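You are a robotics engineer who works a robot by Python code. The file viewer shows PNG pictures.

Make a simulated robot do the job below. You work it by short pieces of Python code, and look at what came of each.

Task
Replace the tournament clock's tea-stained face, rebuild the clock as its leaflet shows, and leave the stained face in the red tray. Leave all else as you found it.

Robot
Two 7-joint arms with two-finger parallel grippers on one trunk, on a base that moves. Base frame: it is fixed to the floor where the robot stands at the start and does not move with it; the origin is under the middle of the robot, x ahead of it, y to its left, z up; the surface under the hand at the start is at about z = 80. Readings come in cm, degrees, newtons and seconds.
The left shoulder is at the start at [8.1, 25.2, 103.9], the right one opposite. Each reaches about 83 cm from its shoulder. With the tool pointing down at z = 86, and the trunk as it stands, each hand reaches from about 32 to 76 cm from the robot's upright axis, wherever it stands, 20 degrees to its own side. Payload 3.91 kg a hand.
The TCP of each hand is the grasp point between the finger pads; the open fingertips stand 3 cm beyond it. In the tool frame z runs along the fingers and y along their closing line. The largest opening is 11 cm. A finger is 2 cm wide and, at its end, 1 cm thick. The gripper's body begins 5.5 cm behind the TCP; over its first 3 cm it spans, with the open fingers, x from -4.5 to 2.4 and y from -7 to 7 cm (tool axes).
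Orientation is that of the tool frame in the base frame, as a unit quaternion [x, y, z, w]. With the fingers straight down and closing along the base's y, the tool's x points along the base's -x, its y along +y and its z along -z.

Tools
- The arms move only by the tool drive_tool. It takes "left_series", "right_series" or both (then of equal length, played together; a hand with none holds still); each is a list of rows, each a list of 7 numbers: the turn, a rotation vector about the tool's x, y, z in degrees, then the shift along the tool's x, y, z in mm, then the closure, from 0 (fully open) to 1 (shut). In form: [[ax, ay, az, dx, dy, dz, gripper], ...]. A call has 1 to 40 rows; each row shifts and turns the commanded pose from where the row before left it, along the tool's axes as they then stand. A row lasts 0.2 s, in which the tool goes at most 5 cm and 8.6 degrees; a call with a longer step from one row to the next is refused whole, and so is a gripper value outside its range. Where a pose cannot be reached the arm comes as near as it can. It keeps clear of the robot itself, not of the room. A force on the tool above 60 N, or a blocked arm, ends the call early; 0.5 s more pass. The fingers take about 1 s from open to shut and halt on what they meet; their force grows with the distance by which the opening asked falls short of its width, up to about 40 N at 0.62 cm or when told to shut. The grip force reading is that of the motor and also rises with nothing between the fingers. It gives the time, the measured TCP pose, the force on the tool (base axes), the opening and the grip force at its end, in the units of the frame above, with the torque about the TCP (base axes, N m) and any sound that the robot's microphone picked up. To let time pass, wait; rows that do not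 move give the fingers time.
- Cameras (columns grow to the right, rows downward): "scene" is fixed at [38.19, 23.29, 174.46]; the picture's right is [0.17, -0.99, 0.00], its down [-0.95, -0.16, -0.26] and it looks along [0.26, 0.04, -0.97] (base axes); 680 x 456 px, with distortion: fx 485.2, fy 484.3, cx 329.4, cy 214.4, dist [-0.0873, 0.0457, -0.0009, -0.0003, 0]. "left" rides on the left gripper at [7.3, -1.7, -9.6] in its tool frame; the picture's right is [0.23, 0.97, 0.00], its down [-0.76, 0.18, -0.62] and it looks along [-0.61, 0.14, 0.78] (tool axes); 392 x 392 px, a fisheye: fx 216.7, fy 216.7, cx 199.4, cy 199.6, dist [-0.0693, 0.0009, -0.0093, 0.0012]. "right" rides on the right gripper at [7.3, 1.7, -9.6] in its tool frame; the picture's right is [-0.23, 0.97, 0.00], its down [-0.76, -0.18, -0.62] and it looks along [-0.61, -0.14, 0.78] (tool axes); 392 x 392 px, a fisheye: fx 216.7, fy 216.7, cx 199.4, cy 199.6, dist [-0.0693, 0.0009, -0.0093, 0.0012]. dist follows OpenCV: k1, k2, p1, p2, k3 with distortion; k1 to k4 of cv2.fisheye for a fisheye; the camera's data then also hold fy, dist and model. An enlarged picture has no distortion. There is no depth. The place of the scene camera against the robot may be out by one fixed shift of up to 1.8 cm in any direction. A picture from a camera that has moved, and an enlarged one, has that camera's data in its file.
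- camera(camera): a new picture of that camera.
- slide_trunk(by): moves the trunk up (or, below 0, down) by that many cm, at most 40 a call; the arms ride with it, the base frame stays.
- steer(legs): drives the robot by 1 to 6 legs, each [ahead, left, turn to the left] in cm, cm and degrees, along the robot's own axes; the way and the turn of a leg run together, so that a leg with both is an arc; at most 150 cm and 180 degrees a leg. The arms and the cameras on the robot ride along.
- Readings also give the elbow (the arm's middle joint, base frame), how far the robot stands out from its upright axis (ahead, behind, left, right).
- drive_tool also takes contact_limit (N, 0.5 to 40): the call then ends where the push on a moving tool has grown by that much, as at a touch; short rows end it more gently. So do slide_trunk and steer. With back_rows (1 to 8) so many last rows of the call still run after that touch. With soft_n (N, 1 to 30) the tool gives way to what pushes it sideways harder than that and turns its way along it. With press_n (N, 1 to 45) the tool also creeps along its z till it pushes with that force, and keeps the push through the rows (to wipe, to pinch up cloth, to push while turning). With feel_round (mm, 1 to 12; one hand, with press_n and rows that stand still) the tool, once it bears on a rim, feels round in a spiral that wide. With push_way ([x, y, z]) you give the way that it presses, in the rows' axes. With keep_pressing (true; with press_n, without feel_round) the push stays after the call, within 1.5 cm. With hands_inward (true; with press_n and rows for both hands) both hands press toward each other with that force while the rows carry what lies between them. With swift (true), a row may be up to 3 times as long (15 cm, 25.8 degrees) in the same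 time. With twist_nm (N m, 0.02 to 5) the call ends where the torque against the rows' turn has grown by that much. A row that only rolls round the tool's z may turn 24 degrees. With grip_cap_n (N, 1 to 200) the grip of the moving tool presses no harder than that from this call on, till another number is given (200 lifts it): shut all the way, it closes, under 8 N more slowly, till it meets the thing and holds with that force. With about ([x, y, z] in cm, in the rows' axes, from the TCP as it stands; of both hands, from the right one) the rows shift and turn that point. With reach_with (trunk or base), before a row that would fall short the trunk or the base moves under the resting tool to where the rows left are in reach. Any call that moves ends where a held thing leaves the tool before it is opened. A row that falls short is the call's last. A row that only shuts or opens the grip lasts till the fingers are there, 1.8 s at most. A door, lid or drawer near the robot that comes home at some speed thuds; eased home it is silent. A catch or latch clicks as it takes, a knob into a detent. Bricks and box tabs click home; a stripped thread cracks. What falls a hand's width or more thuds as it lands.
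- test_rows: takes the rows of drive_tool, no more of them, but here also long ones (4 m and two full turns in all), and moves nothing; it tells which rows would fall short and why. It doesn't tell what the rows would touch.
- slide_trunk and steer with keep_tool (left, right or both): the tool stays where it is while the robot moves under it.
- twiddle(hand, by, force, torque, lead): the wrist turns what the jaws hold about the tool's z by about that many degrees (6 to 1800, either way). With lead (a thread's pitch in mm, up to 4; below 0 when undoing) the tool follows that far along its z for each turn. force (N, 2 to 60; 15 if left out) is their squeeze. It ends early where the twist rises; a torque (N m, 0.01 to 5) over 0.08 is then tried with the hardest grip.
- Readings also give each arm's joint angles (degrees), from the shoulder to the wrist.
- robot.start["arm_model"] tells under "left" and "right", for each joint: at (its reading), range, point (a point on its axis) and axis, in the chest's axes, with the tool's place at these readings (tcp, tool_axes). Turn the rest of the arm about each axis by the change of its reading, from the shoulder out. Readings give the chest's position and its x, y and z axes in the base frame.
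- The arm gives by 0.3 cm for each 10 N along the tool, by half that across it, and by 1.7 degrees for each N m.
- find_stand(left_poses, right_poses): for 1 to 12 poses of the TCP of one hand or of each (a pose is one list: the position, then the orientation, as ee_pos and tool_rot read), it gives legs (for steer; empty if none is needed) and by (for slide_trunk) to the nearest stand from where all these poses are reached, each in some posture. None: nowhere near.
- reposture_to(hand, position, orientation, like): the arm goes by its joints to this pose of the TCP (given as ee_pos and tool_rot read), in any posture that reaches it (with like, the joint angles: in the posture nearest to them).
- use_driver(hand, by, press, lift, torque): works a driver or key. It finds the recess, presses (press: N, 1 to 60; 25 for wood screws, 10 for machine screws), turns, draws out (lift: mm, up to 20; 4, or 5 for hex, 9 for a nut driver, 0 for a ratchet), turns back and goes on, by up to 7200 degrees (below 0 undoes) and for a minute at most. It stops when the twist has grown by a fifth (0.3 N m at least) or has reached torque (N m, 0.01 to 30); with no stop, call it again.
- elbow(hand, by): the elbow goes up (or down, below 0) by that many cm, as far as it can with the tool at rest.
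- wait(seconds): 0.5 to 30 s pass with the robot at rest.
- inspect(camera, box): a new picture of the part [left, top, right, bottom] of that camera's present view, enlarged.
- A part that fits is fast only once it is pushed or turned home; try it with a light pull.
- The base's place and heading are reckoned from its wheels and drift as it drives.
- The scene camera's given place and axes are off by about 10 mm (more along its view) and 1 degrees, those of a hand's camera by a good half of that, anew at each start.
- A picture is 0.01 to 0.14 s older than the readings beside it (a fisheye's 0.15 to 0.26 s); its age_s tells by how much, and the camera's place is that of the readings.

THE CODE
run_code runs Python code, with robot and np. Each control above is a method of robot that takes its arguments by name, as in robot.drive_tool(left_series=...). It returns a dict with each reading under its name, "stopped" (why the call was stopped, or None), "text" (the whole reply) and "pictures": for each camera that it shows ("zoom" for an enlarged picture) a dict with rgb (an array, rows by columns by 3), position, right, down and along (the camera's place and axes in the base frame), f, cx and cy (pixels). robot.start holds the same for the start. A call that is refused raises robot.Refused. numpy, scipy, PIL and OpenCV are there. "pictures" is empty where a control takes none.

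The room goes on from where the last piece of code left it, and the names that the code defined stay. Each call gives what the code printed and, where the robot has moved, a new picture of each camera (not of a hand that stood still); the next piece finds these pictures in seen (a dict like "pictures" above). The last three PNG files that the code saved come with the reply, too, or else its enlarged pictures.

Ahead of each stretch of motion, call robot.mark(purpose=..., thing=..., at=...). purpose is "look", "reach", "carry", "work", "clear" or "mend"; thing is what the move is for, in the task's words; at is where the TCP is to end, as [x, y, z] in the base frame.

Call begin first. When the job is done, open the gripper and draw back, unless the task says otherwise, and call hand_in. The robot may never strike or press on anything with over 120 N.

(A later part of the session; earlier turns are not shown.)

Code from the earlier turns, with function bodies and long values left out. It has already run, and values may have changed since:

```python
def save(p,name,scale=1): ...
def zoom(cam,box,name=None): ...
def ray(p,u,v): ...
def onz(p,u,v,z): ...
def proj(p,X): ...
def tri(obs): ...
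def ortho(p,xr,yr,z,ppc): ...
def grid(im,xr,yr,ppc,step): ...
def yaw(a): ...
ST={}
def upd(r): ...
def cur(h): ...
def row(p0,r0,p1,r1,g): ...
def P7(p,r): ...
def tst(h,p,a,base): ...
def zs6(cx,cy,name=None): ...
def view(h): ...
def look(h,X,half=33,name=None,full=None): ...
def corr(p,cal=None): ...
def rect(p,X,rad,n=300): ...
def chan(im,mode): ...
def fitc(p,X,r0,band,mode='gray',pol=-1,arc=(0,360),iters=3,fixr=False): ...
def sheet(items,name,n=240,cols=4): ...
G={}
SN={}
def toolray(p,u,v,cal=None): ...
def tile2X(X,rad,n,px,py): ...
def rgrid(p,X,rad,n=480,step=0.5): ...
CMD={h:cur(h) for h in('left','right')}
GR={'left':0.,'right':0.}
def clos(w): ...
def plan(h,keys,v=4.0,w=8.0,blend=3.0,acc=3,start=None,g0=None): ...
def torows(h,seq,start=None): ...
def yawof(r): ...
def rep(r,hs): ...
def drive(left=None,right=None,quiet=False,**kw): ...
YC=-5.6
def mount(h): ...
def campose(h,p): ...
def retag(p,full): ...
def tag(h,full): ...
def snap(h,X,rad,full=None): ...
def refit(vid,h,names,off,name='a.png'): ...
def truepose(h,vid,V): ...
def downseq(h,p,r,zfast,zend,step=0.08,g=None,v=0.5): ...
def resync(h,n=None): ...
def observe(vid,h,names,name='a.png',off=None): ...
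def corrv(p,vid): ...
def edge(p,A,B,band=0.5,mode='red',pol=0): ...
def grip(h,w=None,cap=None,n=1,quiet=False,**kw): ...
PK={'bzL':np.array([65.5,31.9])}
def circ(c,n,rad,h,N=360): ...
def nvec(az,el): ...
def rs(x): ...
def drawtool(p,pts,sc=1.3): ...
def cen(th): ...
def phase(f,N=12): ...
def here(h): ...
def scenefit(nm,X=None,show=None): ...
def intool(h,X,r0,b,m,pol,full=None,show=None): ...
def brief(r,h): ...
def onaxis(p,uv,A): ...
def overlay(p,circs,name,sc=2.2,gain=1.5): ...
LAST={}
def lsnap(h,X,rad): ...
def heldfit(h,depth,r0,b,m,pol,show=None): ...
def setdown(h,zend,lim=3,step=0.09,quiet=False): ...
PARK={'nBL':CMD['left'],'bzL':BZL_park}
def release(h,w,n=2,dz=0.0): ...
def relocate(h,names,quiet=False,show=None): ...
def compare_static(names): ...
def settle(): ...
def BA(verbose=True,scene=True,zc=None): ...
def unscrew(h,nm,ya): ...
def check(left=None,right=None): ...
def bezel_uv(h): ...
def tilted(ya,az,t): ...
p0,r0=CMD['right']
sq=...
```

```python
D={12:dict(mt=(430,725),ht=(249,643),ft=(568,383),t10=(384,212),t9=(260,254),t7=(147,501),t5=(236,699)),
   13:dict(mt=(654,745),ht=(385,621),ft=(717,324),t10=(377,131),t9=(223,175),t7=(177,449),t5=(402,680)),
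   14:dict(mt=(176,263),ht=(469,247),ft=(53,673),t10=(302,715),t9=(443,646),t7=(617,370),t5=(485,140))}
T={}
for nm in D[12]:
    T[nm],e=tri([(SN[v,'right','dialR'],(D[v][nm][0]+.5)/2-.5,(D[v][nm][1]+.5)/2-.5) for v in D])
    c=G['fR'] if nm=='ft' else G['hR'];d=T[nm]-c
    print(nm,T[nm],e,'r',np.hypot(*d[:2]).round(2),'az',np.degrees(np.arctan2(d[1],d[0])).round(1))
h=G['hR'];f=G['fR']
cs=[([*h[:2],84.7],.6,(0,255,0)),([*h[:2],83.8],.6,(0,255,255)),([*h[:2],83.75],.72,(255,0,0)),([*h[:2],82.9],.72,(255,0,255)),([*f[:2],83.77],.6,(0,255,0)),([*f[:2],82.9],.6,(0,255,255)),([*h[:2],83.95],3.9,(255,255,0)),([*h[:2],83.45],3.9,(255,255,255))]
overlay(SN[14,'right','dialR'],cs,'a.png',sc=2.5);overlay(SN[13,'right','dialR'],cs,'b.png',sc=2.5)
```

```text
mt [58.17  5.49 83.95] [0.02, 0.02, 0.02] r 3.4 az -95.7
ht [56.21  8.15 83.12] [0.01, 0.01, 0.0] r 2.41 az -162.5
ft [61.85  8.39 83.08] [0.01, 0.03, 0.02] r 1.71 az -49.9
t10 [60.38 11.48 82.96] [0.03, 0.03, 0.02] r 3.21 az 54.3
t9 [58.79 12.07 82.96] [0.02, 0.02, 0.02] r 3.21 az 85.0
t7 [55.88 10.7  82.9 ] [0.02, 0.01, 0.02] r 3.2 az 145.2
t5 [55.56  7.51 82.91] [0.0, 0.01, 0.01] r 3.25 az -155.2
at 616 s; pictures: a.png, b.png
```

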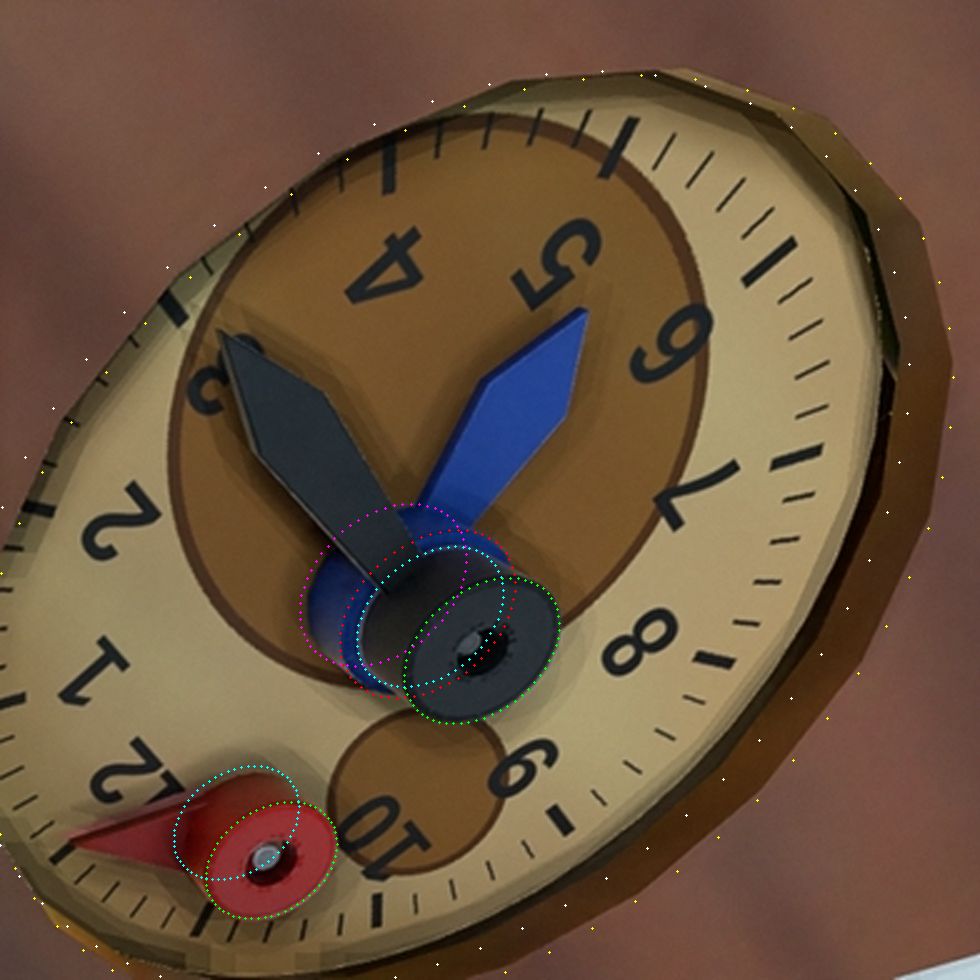

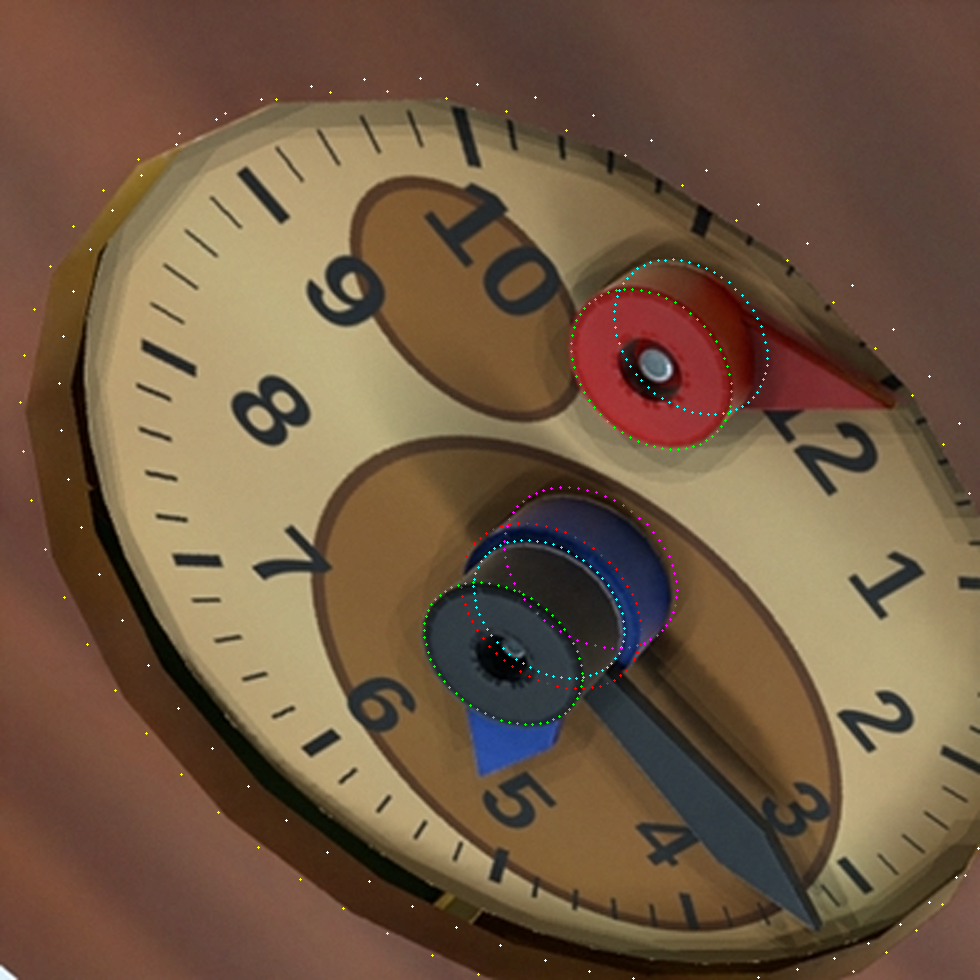

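```python
PARK['nBR']=CMD['right']
U=np.array([np.cos(np.radians(YC)),np.sin(np.radians(YC)),0]);W=np.array([-U[1],U[0],0])
robot.mark(purpose='clear',thing='back right nut',at=[63,-6,93])
release('right',4.0)
p0,r0=CMD['right']
sr=plan('right',[(p0+[0,0,5.5],None,None),(np.array([63,-6,93.0]),yaw(-15),clos(2.4))],v=2.5,blend=2.5)
CG=G['hL']+W*5.15
here('left')
sl=plan('left',[(np.r_[CG[:2],89.2],yaw(180+YC),clos(4.2))],v=2.5)
robot.mark(purpose='reach',thing='clock case',at=[*CG[:2],86.15])
if check(left=sl,right=sr):
    r=drive(left=sl,right=sr);settle()
    CMD['left']=relocate('left',['hL','fL','sFL'],show='c.png')
    p=lsnap('left',CG-[0,0,0.75],3.2);save(rgrid(p,np.r_[CG[:2],83.95],3.0,n=720),'a.png');print(CG)
```

```text
test: every row is in reach
left pos [60.02 24.38 89.14] yaw/tilt [174.38  -0.12   0.11] meas-cmd [ 0.02 -0.01 -0.06] [ 0.11 -0.12 -0.02] F [1.2, -0.5, 0.2] T [0.02, -0.02, -0.01] w 4.25 gf 0.0 elb [47.65, 52.5, 103.79]
right pos [62.93 -6.06 92.97] yaw/tilt [-15.06   0.1    0.13] meas-cmd [-0.07 -0.06 -0.03] [ 0.13  0.1  -0.06] F [0.1, -0.3, 0.1] T [0.0, 0.0, 0.01] w 2.43 gf 0.1 elb [56.43, -35.6, 106.02]
t 619.2 stopped: None out [52.6, 31.4, 57.2, 44.1] ["left joints allow a turn about the tool's z of: [230.0, -100.0]", "right joints allow a turn about the tool's z of: [270.0, -90.0]"]
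reloc left [60.   24.5  88.99] [174.61  -0.13   0.13] corr [-0.03 -0.03  0.13  0.05  0.02  0.02] res 0.8 [('hL', 0.61), ('fL', 0.6), ('sFL', 0.25)]
[60.   24.39 84.7 ]
at 620 s; pictures: scene, right, left, c.png, a.png
```

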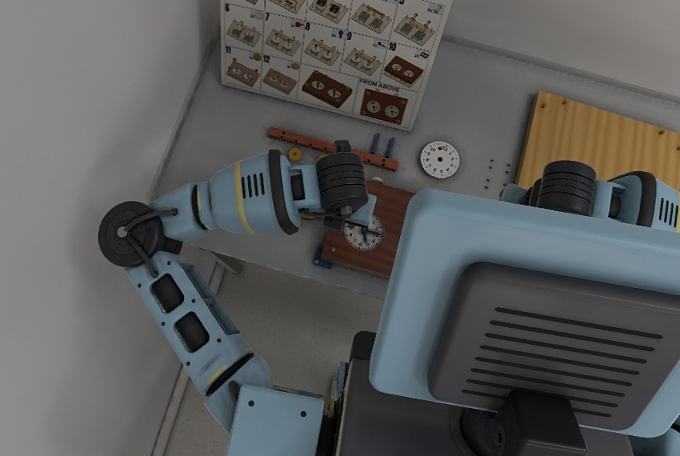

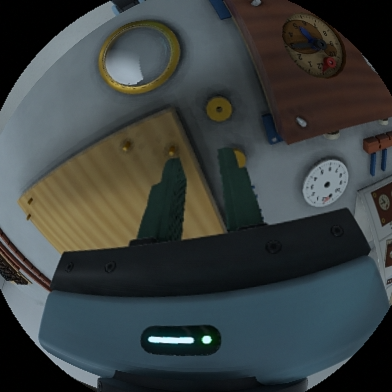

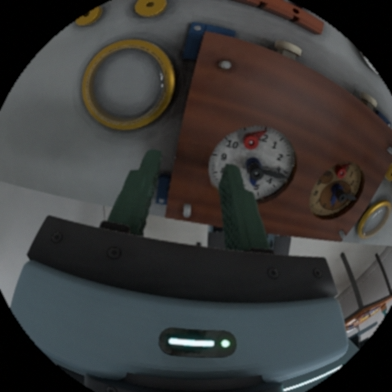

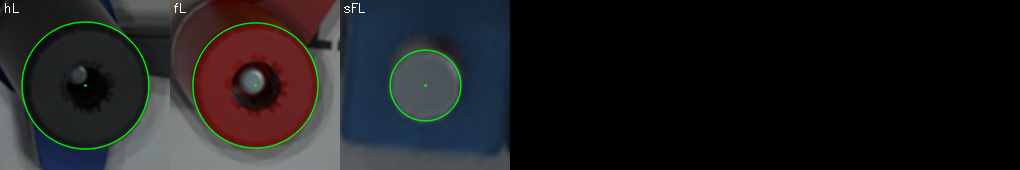

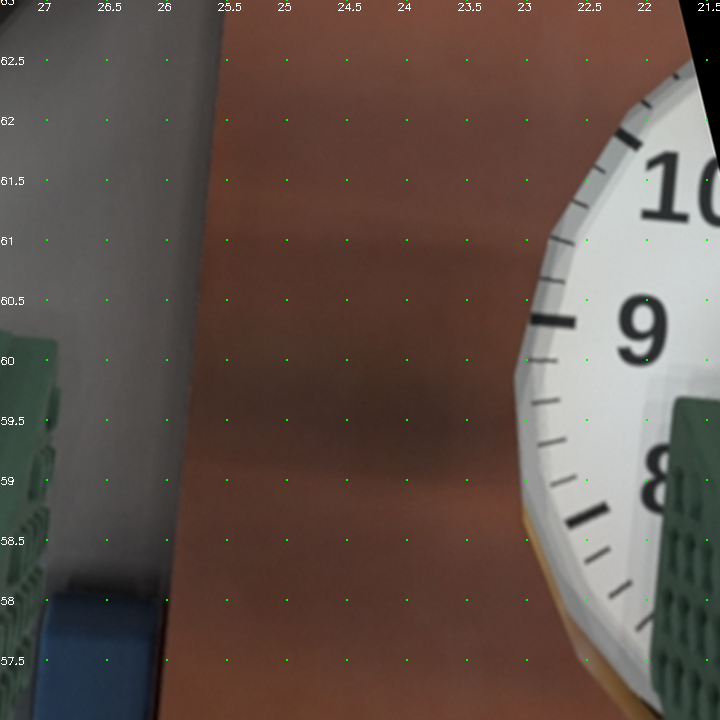

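```python
sq=plan('left',[(np.r_[CG[:2],86.15],yaw(180+YC),None)],v=1.2,acc=2)
r=drive(left=sq,contact_limit=5)
if not r['stopped']:
    robot.mark(purpose='carry',thing='clock case',at=[74,47,85])
    r=grip('left',cap=200);settle()
    CASE0=CMD['left'];CASEREF=relocate('left',['hL','fL'])
    C0={}
    for nm in('nBL','nFL','nBR','nFR'): C0['left',nm]=lsnap('left',np.r_[G[nm][:2],84.3],1.5)
    C0['left','full']=LAST['left']['full']
    relocate('right',['hR','fR']);C0['right','full']=LAST['right']['full']
    for nm in('nBR','nFR'): C0['right',nm]=lsnap('right',np.r_[G[nm][:2],84.3],1.5)
    save(np.vstack([np.hstack([C0['left',n]['rgb'] for n in('nBL','nFL','nBR')]),np.hstack([C0['left','nFR']['rgb']]+[C0['right',n]['rgb'] for n in('nBR','nFR')])]),'a.png',0.85)
    p0,r0=CMD['left']
    r=drive(left=[(p0+[0,0,0.15*(i+1)],r0,1.0) for i in range(6)],contact_limit=8)
    upd(robot.wait(seconds=0.7));print(ST['left_mean force'],ST['left_torque'])
    save(view('right'),'b.png',2)
```

```text
left pos [60.15 24.25 86.26] yaw/tilt [173.93   0.34   0.13] meas-cmd [ 0.15 -0.14  0.11] [ 0.13  0.34 -0.47] F [1.1, -0.3, 0.3] T [-0.02, 0.01, 0.01] w 4.25 gf 0.1 elb [47.55, 52.11, 102.55]
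t 621.5 stopped: None out [52.7, 31.4, 57.0, 44.1] ["left joints allow a turn about the tool's z of: [230.0, -100.0]"]
left pos [60.16 24.29 86.26] yaw/tilt [174.04   0.34   0.13] meas-cmd [ 0.16 -0.1   0.11] [ 0.13  0.34 -0.36] F [0.6, 1.6, 0.1] T [0.08, 0.03, 0.03] w 2.66 gf 39.5 elb [47.71, 52.24, 102.4]
t 622.3 stopped: None out [52.7, 31.4, 57.1, 44.1] ["left joints allow a turn about the tool's z of: [230.0, -100.0]"]
reloc left [60.05 24.39 86.22] [173.95   0.27   0.13] corr [-0.   -0.   -0.05  0.03 -0.01  0.03] res 0.1 [('hL', 0.61), ('fL', 0.6)]
reloc right [62.97 -6.13 92.95] [-15.09   0.14   0.09] corr [-0.02  0.01 -0.11  0.05  0.1  -0.02] res 0.8 [('hR', 0.61), ('fR', 0.61)]
left pos [60.14 24.35 87.15] yaw/tilt [174.04   0.33   0.36] meas-cmd [ 0.14 -0.04  0.1 ] [ 0.36  0.33 -0.36] F [-0.1, -0.6, -2.4] T [0.2, 0.02, -0.02] w 2.66 gf 39.8 elb [47.69, 52.11, 102.71]
t 624.5 stopped: None out [52.7, 31.4, 57.0, 44.1] ["left joints allow a turn about the tool's z of: [230.0, -100.0]"]
[-0.17, 0.36, -1.9] [0.22, 0.02, -0.04]
at 625 s; pictures: scene, left, a.png, b.png
```

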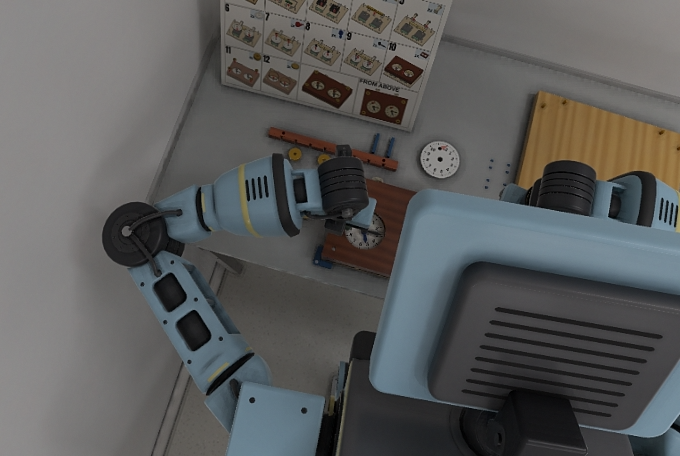

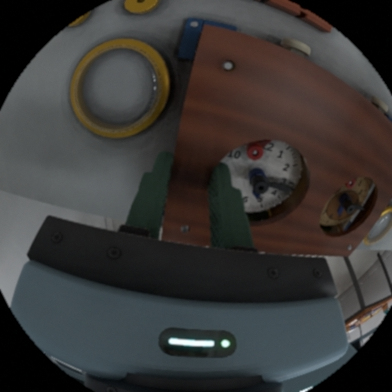

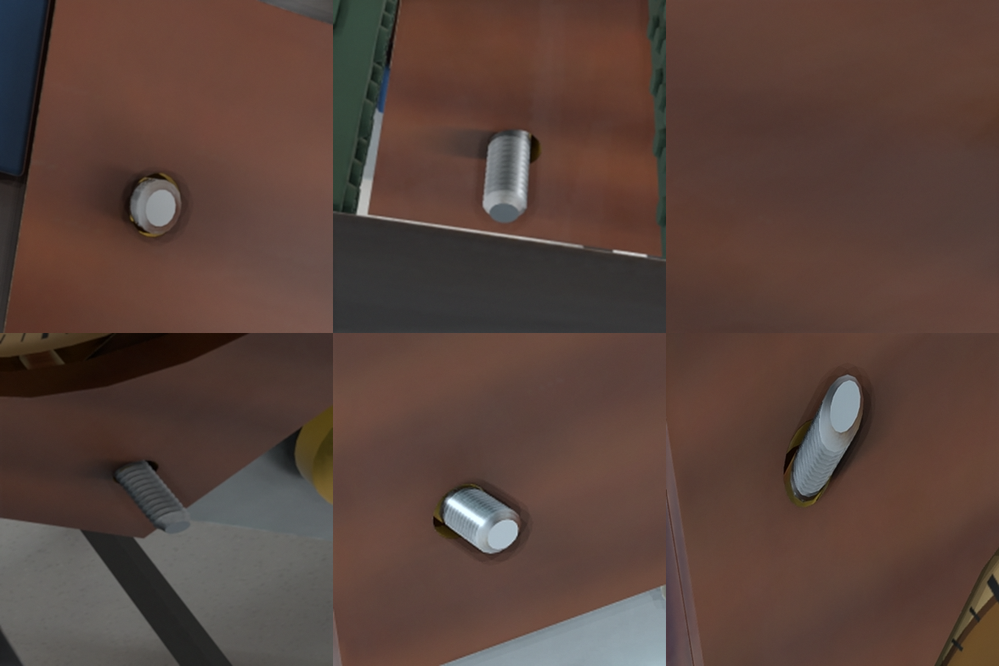

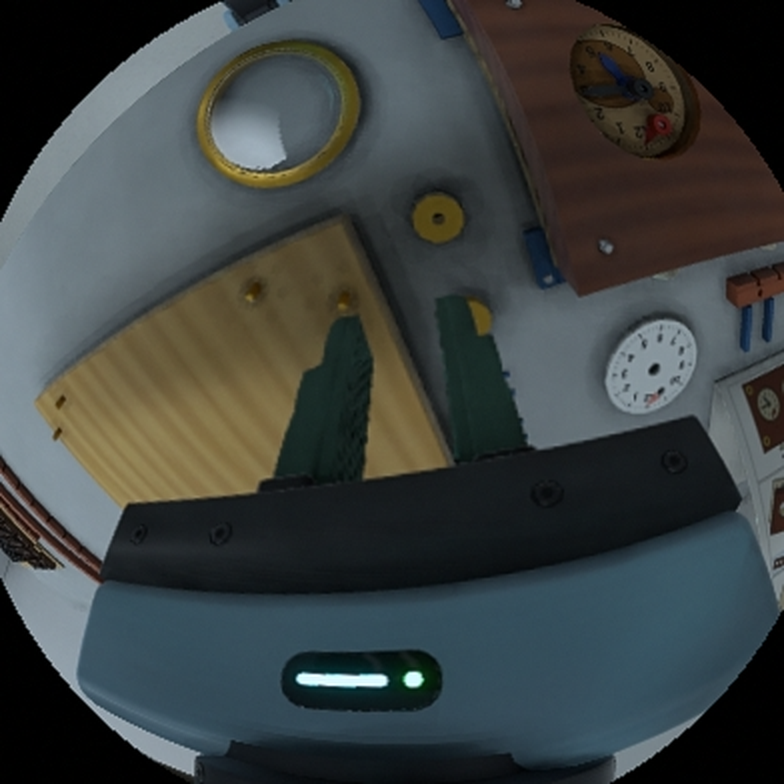

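```python
p0,r0=CMD['left']
sq=plan('left',[(np.r_[p0[:2],91.7],None,None)],v=0.5,acc=0)
r=drive(left=sq,contact_limit=4);settle()
full=view('right');save(full,'b.png',2)
save(zoom('right',[230,20,380,170]),'a.png',2)
```

```text
left pos [60.23 24.1  91.94] yaw/tilt [173.93   0.11   0.12] meas-cmd [ 0.23 -0.29  0.24] [ 0.12  0.11 -0.47] F [0.6, 0.2, -2.0] T [0.2, 0.0, 0.01] w 2.66 gf 40.2 elb [47.79, 51.9, 104.83]
t 627.7 stopped: None out [52.8, 31.5, 56.9, 44.1] ["left joints allow a turn about the tool's z of: [240.0, -100.0]"]
at 628 s; pictures: scene, left, b.png, a.png
```

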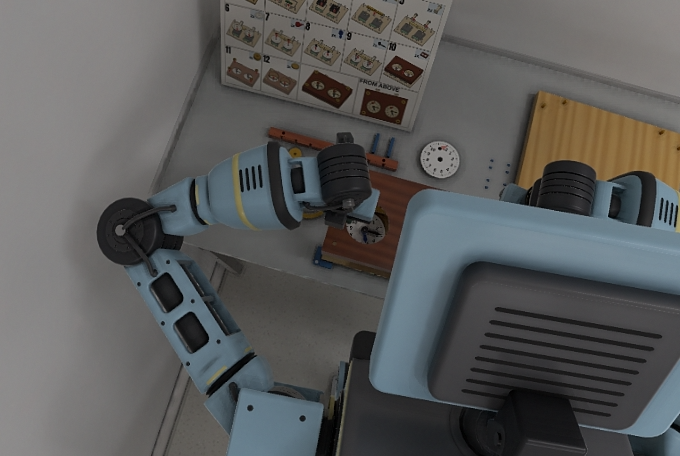

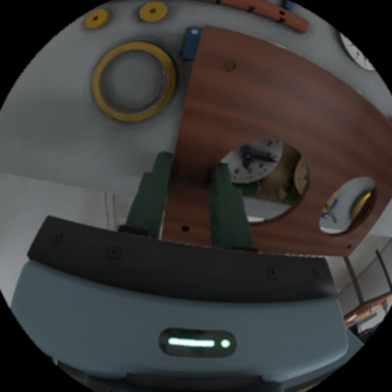

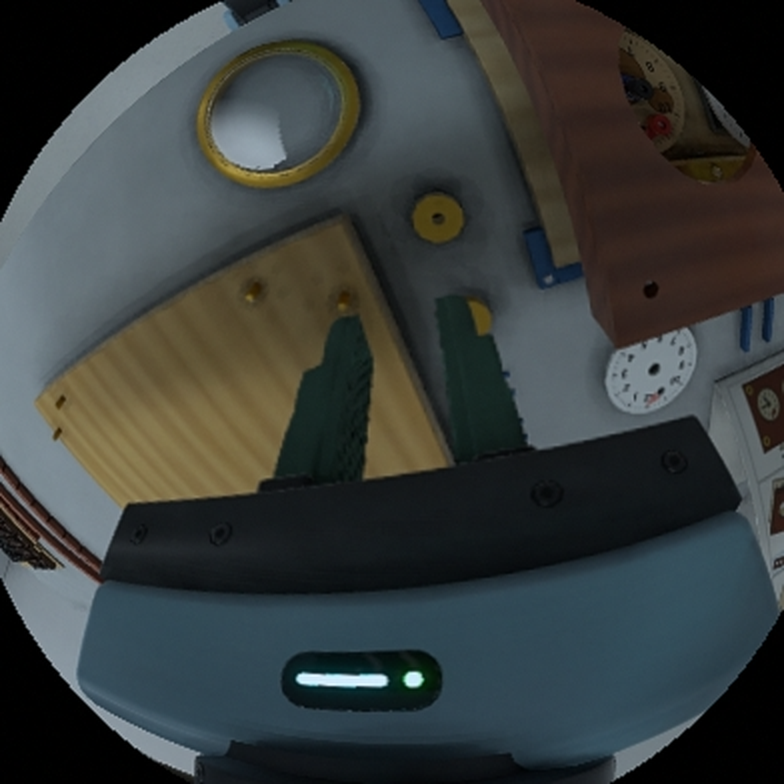

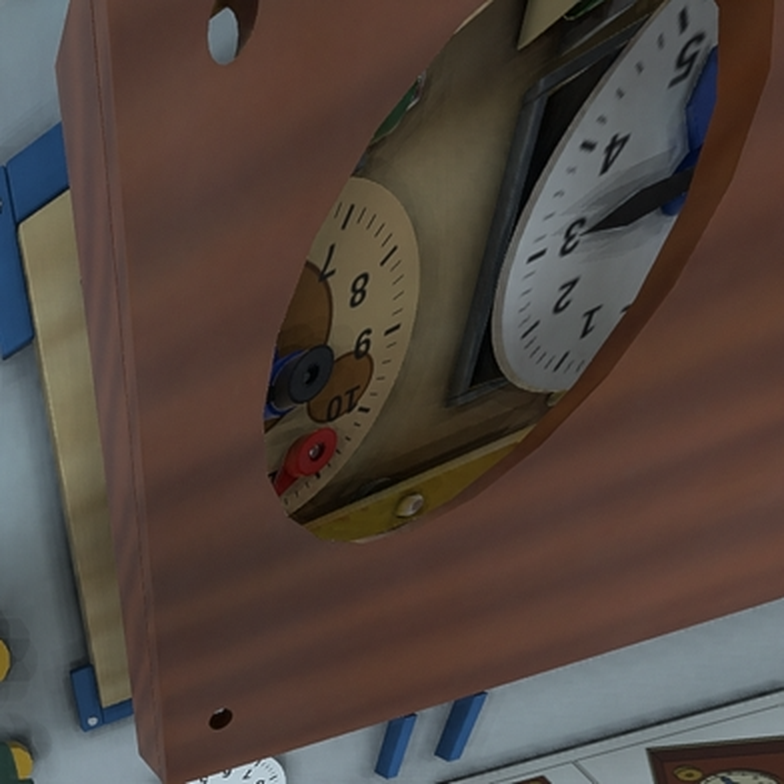

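```python
pf=corr(tag('right',full));print(onaxis(pf,(325,144.5),G['nBR']))
cB_=G['nBR']+U*1.8-W*1.8
print(onaxis(pf,(308,173),cB_),onaxis(pf,(295,155),cB_))
CASEUP=dict(left=view('left'),right=full,cmd=CMD['left'])
PK['case']=np.array([74.7,47.6]);p0,r0=CMD['left']
sq=plan('left',[(np.r_[(p0[:2]+PK['case'])/2+[1,-0.5],92.0],yaw(135),None),(np.r_[PK['case'],91.5],yaw(90+YC),None),(np.r_[PK['case'],86.2],None,None)],v=2.2,w=5,blend=[6,1.5],acc=4)
print(len(sq));ok=check(left=sq)
```

```text
[65.76  3.24 89.27]
[67.42  1.   89.62] [67.4   1.05 86.54]
25
test: every row is in reach
at 628 s; pictures: scene
```

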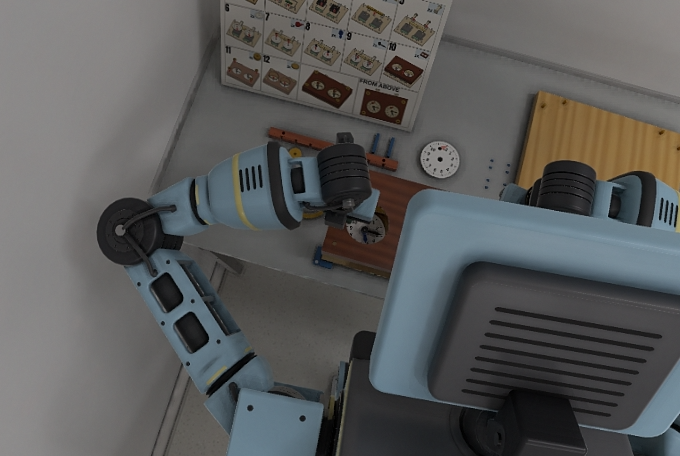

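```python
r=drive(left=sq)
if not r['stopped']: r=setdown('left',84.6,lim=4,step=0.1)
```

```text
left pos [74.88 47.42 86.37] yaw/tilt [84.41 -0.06 -0.41] meas-cmd [ 0.18 -0.18  0.17] [-0.41 -0.06  0.01] F [-0.7, 0.3, -1.9] T [0.03, -0.21, 0.01] w 2.66 gf 40.1 elb [45.13, 54.73, 102.7]
t 633.6 stopped: None out [62.9, 31.4, 59.3, 44.1] ["left joints allow a turn about the tool's z of: [90.0, -250.0]"]
left pos [74.78 47.33 85.24] yaw/tilt [84.41  0.16  0.01] meas-cmd [ 0.08 -0.27  0.64] [0.01 0.16 0.01] F [0.8, 0.4, -2.8] T [0.04, -0.2, 0.01] w 2.66 gf 39.9 elb [44.98, 54.35, 102.32]
t 637.2 stopped: stopped in row 16 (left hand): the force on the tool changed by as much as was asked; the commanded pose now lies on the row's line, as far along as the tool got out [63.0, 31.4, 59.2, 44.1] ["left joints allow a turn about the tool's z of: [90.0, -250.0]", "stopped in row 16 (left hand): the force on the tool changed by as much as was asked; the commanded pose now lies on the row's line, as far along as the tool got"]
touch at [74.84 47.43 85.2 ]
at 637 s; pictures: scene, left
```

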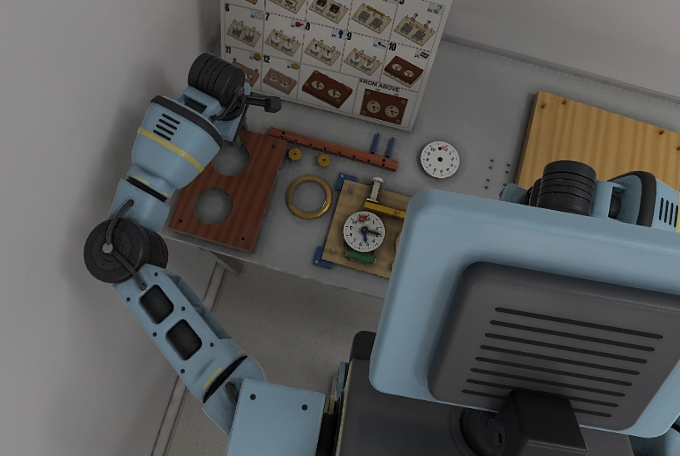

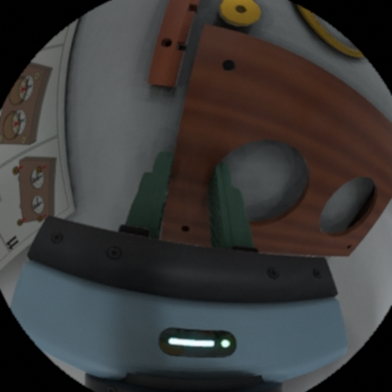

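```python
p0,r0=CMD['left']
sl=[(p0-[0,0,0.05],r0,1.0),(p0-[0,0,0.1],r0,1.0)]
here('right')
sr=plan('right',[(np.r_[G['hR'][:2],89.3],yaw(YC-90),clos(2.3))],v=3)
robot.mark(purpose='reach',thing='minute hand',at=[*G['hR'][:2],86.95])
if check(left=sl,right=sr):
    r=drive(left=sl,right=sr);settle();print(ST['left_mean force'],ST['left_torque'])
    CMD['right']=relocate('right',['hR','fR','hL','fL'],show='c.png')
    SN[15,'right','dialR']=lsnap('right',[58.5,8.87,83],4.5);save(SN[15,'right','dialR'],'a.png',2)
    zs6(368,218,'b.png')
```

```text
test: every row is in reach
left pos [74.75 47.34 85.34] yaw/tilt [84.49  0.08  0.08] meas-cmd [ 0.05 -0.26  0.24] [0.08 0.08 0.09] F [2.3, 1.5, 1.8] T [-0.01, -0.22, 0.0] w 2.66 gf 39.9 elb [44.8, 54.39, 102.51]
right pos [58.45  8.88 89.33] yaw/tilt [-95.51   0.09  -0.24] meas-cmd [-0.06  0.01  0.03] [-0.24  0.09  0.09] F [-0.1, 0.4, 0.4] T [-0.01, 0.02, 0.03] w 2.43 gf 0.1 elb [58.66, -21.82, 105.9]
t 640.3 stopped: None out [62.9, 31.4, 59.2, 31.3] ["left joints allow a turn about the tool's z of: [90.0, -250.0]", "right joints allow a turn about the tool's z of: [160.0, -180.0]"]
[1.54, 0.63, 2.48] [-0.03, -0.21, 0.04]
reloc right [58.46  8.88 89.31] [-95.51   0.09  -0.18] corr [-0.01  0.01  0.    0.06  0.24 -0.07] res 0.8 [('hR', 0.61), ('fR', 0.61), ('hL', 0.61), ('fL', 0.61)]
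at 641 s; pictures: scene, right, c.png, a.png, b.png
```

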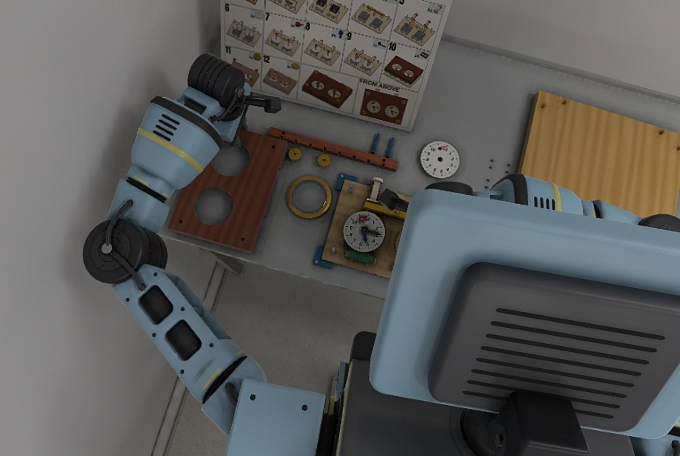

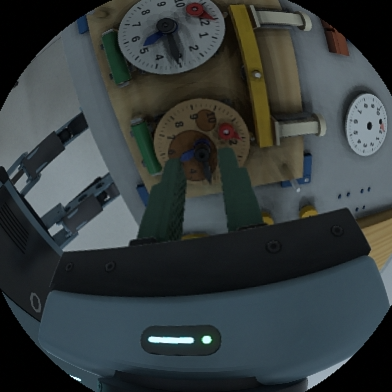

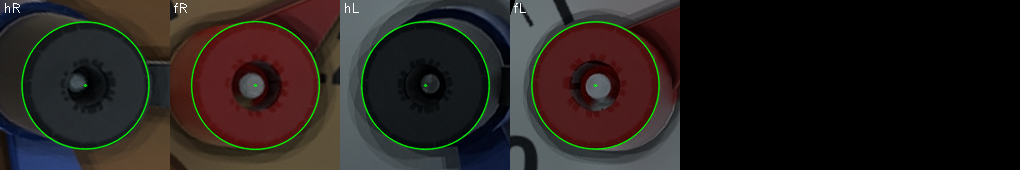

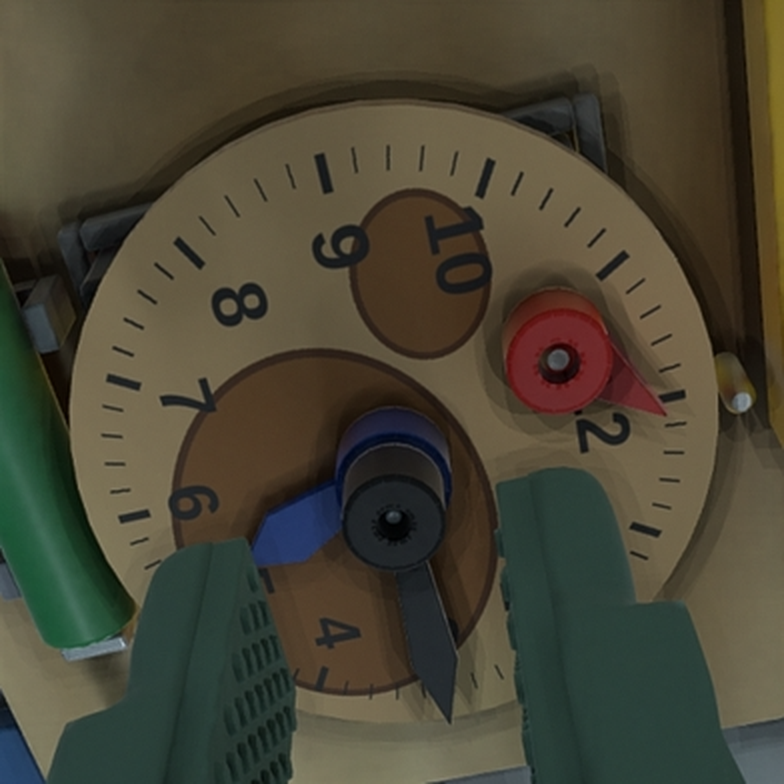

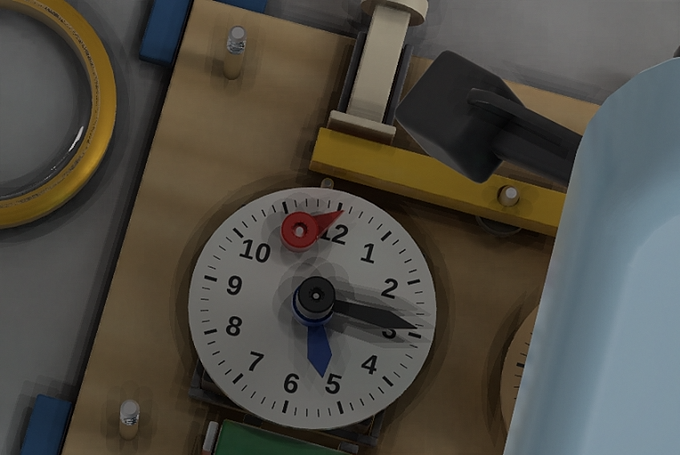

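```python
def pull(h,n=6,step=0.12,lim=9):
    p0,r0=CMD[h]
    r=drive(**{h:[(p0+[0,0,step*(i+1)],r0,1.0) for i in range(n)]},contact_limit=lim)
    upd(robot.wait(seconds=0.5));print('mean force',ST[h+'_mean force'],ST[h+'_gripper_width'])
    return r
sq=plan('right',[(np.r_[G['hR'][:2],86.97],yaw(YC-90),None)],v=1.0,acc=2)
r=drive(right=sq,contact_limit=4)
if not r['stopped']:
    robot.mark(purpose='work',thing='minute hand',at=[*G['hR'][:2],88.5])
    r=grip('right',cap=15);settle()
    GRASP={'min':relocate('right',['fR','hL','fL'])};REFP={'min':dict(zoom('right',[160,130,250,220]))};save(REFP['min'],'b.png',2)
    r=pull('right')
    save(zoom('right',[140,100,270,230]),'a.png',2)
```

```text
right pos [58.59  8.87 86.99] yaw/tilt [-95.43   0.09  -0.24] meas-cmd [ 0.08 -0.    0.02] [-0.24  0.09  0.17] F [-0.6, -0.1, 0.1] T [-0.01, -0.01, -0.03] w 2.43 gf 0.1 elb [58.71, -21.72, 104.33]
t 642.5 stopped: None out [62.9, 31.4, 59.2, 31.3] ["right joints allow a turn about the tool's z of: [160.0, -180.0]"]
right pos [58.61  8.88 86.92] yaw/tilt [-95.43  -0.25   0.23] meas-cmd [ 0.1   0.01 -0.05] [ 0.23 -0.25  0.17] F [0.7, -0.4, -0.8] T [0.01, 0.03, -0.01] w 1.11 gf 17.3 elb [58.9, -22.02, 104.4]
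t 643.7 stopped: None out [62.9, 31.4, 59.2, 31.4] ["right joints allow a turn about the tool's z of: [160.0, -180.0]"]
reloc right [58.5   8.9  86.97] [-95.68  -0.07   0.21] corr [-0.    0.01 -0.19 -0.06  0.07 -0.12] res 0.6 [('fR', 0.61), ('hL', 0.61), ('fL', 0.61)]
right pos [58.56  8.88 87.7 ] yaw/tilt [-95.43  -0.25   0.23] meas-cmd [0.05 0.01 0.01] [ 0.23 -0.25  0.17] F [-0.2, 0.5, 0.4] T [0.04, 0.0, 0.02] w 1.1 gf 15.9 elb [58.83, -21.94, 104.86]
t 645.8 stopped: None out [62.9, 31.4, 59.2, 31.4] ["right joints allow a turn about the tool's z of: [160.0, -180.0]"]
mean force [0.04, 0.29, -0.61] 1.1
at 646 s; pictures: scene, right, b.png, a.png
```

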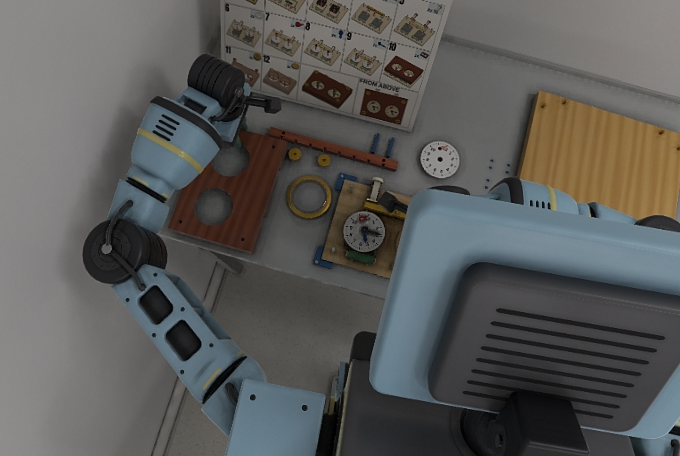

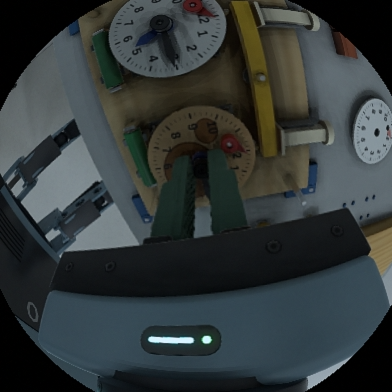

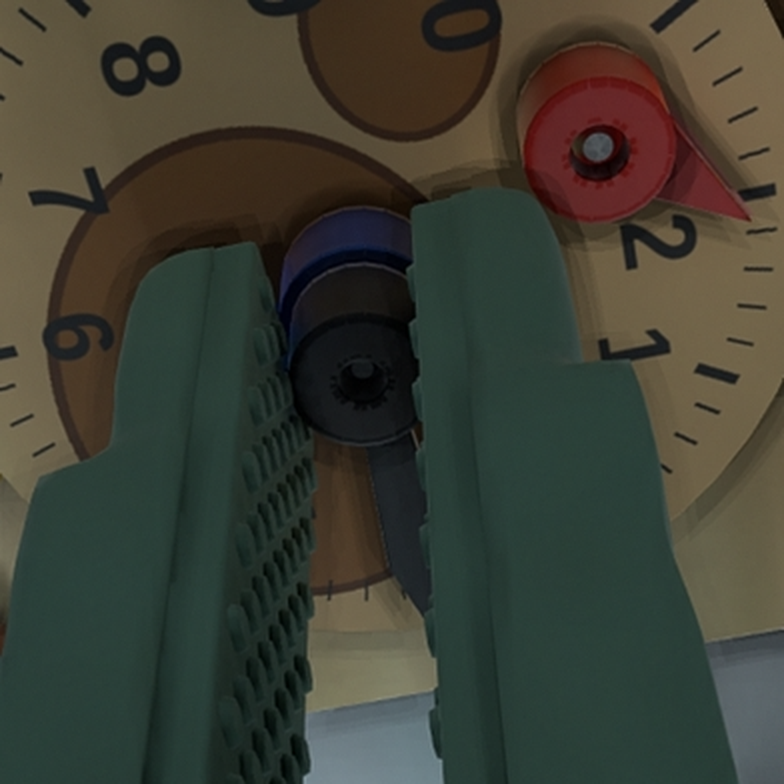

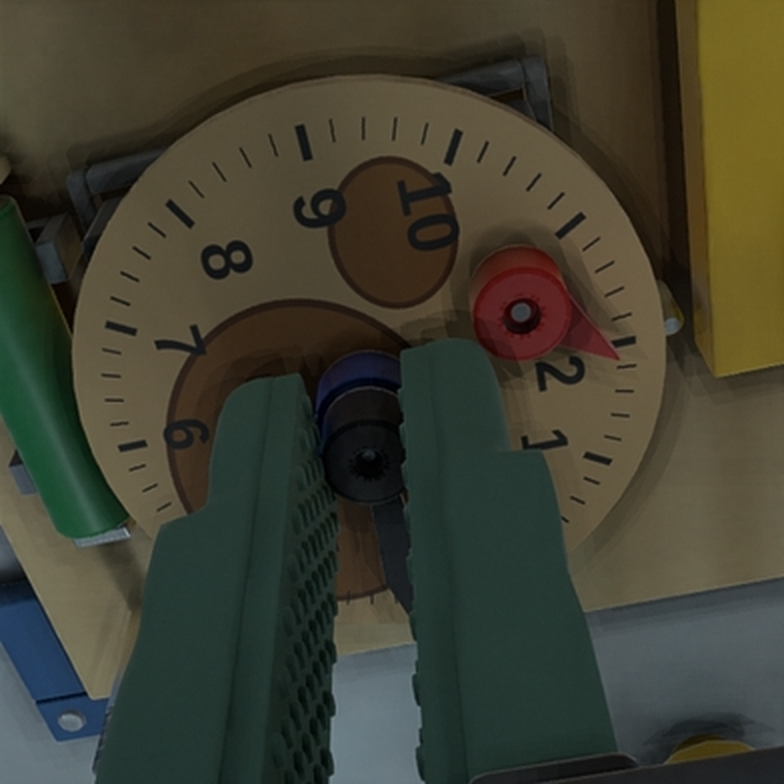

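```python
P=relocate('right',['hL','fL'])
p=lsnap('right',G['fR']+[0,0,.7],1.4);f=fitc(p,G['fR']+[0,0,.7],0.6,0.2,'red',-1);print(f['C'],f['r'],onaxis(p,f['uv'],G['fR']))
save(zoom('right',[110,90,200,200]),'a.png',2)
```

```text
reloc right [58.58  8.89 87.62] [-95.39  -0.19   0.2 ] corr [-0.01  0.01  0.06 -0.03  0.06  0.03] res 0.4 [('hL', 0.6), ('fL', 0.6)]
[60.84  9.72 84.47] 0.6049586449531915 [60.84  9.7  84.43]
at 646 s; pictures: a.png
```

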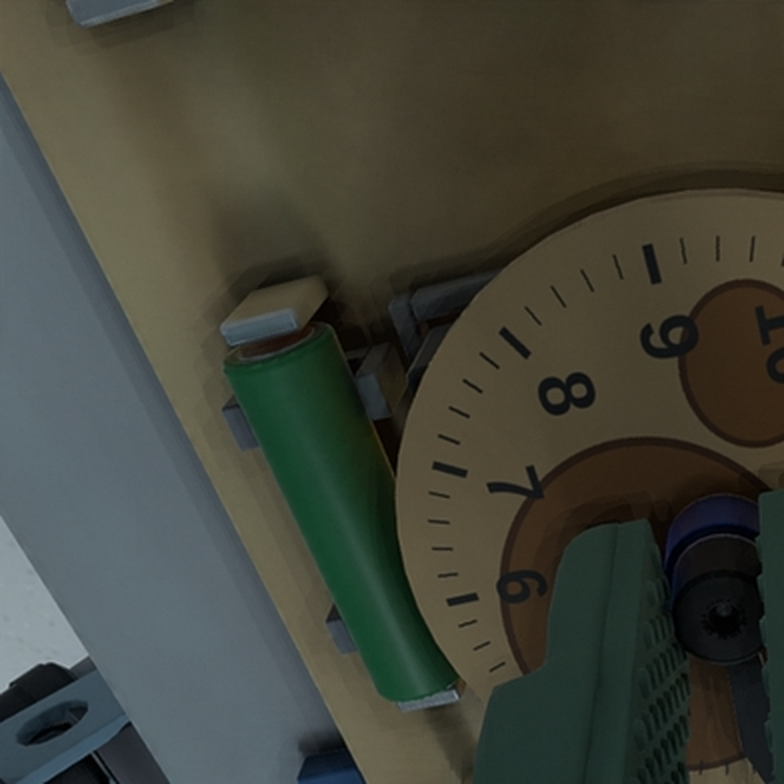

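```python
CMD['right']=P;p0,r0=P;pg,rg=GRASP['min']
sq=[(np.r_[pg[:2],z],rg,1.0) for z in np.arange(p0[2]-0.02,86.86,-0.09)]
robot.mark(purpose='mend',thing='clock movement',at=pg.tolist())
r=drive(right=sq,contact_limit=3);settle();print(ST['right_mean force'])
P=relocate('right',['hL','fL'])
p=lsnap('right',G['fR'],1.4);f=fitc(p,G['fR'],0.6,0.2,'red',-1);print(f['C']-G['fR'],f['r'])
save(zoom('right',[140,100,270,230]),'a.png',2)
```

```text
right pos [58.46  8.85 87.54] yaw/tilt [-96.    -0.33   0.14] meas-cmd [-0.04 -0.05  0.66] [-0.06 -0.26 -0.32] F [0.8, 0.4, -0.6] T [-0.03, 0.0, -0.01] w 1.1 gf 16.7 elb [58.81, -21.77, 104.61]
t 648.1 stopped: stopped in row 7 (right hand): the force on the tool changed by as much as was asked; the commanded pose now lies on the row's line, as far along as the tool got out [62.9, 31.4, 59.2, 31.4] ["right joints allow a turn about the tool's z of: [160.0, -180.0]", "stopped in row 7 (right hand): the force on the tool changed by as much as was asked; the commanded pose now lies on the row's line, as far along as the tool got"]
[0.32, 0.28, 0.5]
reloc right [58.46  8.91 87.46] [-95.87  -0.18   0.18] corr [-0.02  0.01  0.09  0.02 -0.04  0.01] res 0.8 [('hL', 0.61), ('fL', 0.61)]
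[-0.03 -0.21  0.  ] 0.6299352836760221
at 649 s; pictures: scene, a.png
```

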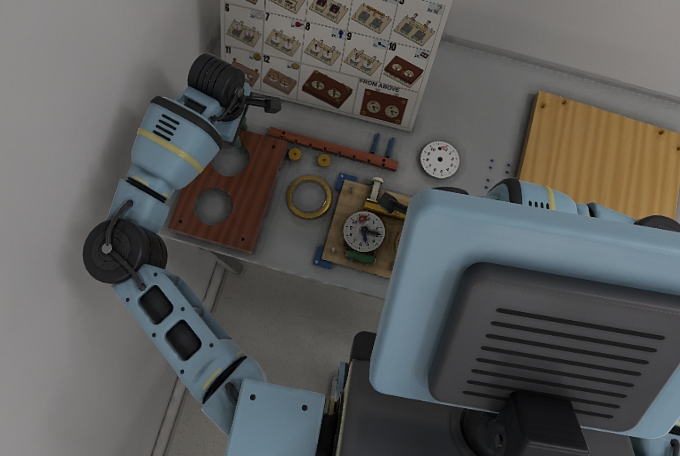

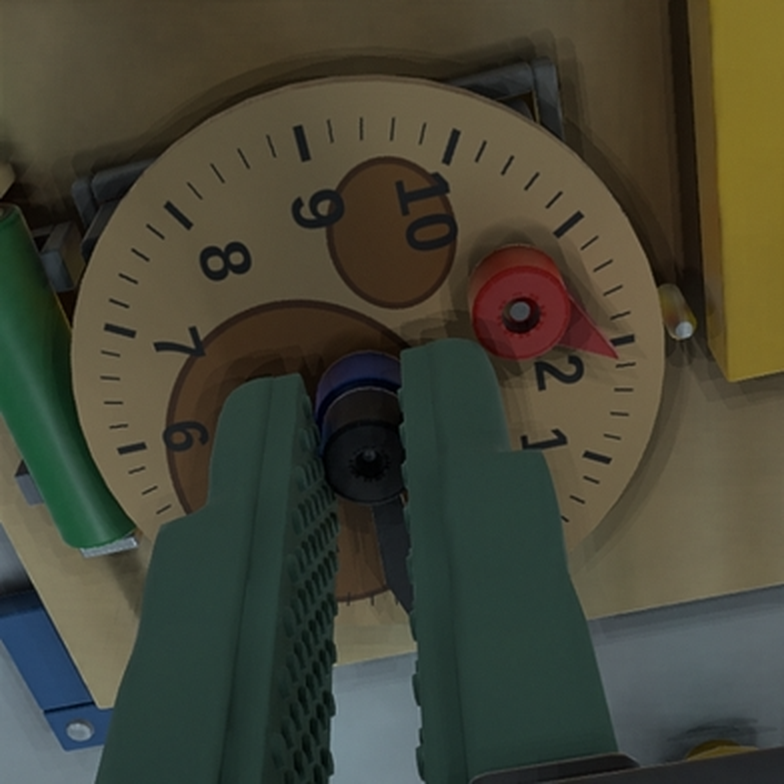

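```python
CMD['right']=P;p0,r0=P
r=drive(right=[(np.r_[pg[:2]+[0.01,0],p0[2]],rg,1.0)],quiet=True)
r=upd(robot.drive_tool(right_series=[[0,0,0,0,0,0,1.0]]*5,press_n=6,feel_round=2));brief(r,'right');settle()
P=relocate('right',['hL','fL']);CMD['right']=P
p=lsnap('right',G['fR'],1.4);f=fitc(p,G['fR'],0.6,0.2,'red',-1);print(f['C']-G['fR'],f['r'],ST['right_mean force'])
save(zoom('right',[140,100,270,230]),'a.png',2)
```

```text
right [58.52  8.72 86.9 ] [-96.48  -0.26   0.23] F [3.2, 2.6, 6.4] T [0.09, -0.08, 0.07] w 1.11 gf 16.6 elb [58.74, -22.24, 104.03] t 666.3 None
["right joints allow a turn about the tool's z of: [160.0, -180.0]", 'the right tool went since the first touch: [0.02, -0.13, -0.09]']
reloc right [58.57  8.77 86.93] [-96.19  -0.38   0.37] corr [-0.01  0.01  0.    0.01  0.04 -0.05] res 0.6 [('hL', 0.61), ('fL', 0.61)]
[ 0.08 -0.13  0.  ] 0.610283284293028 [2.05, 2.47, 6.61]
at 667 s; pictures: scene, right, a.png
```

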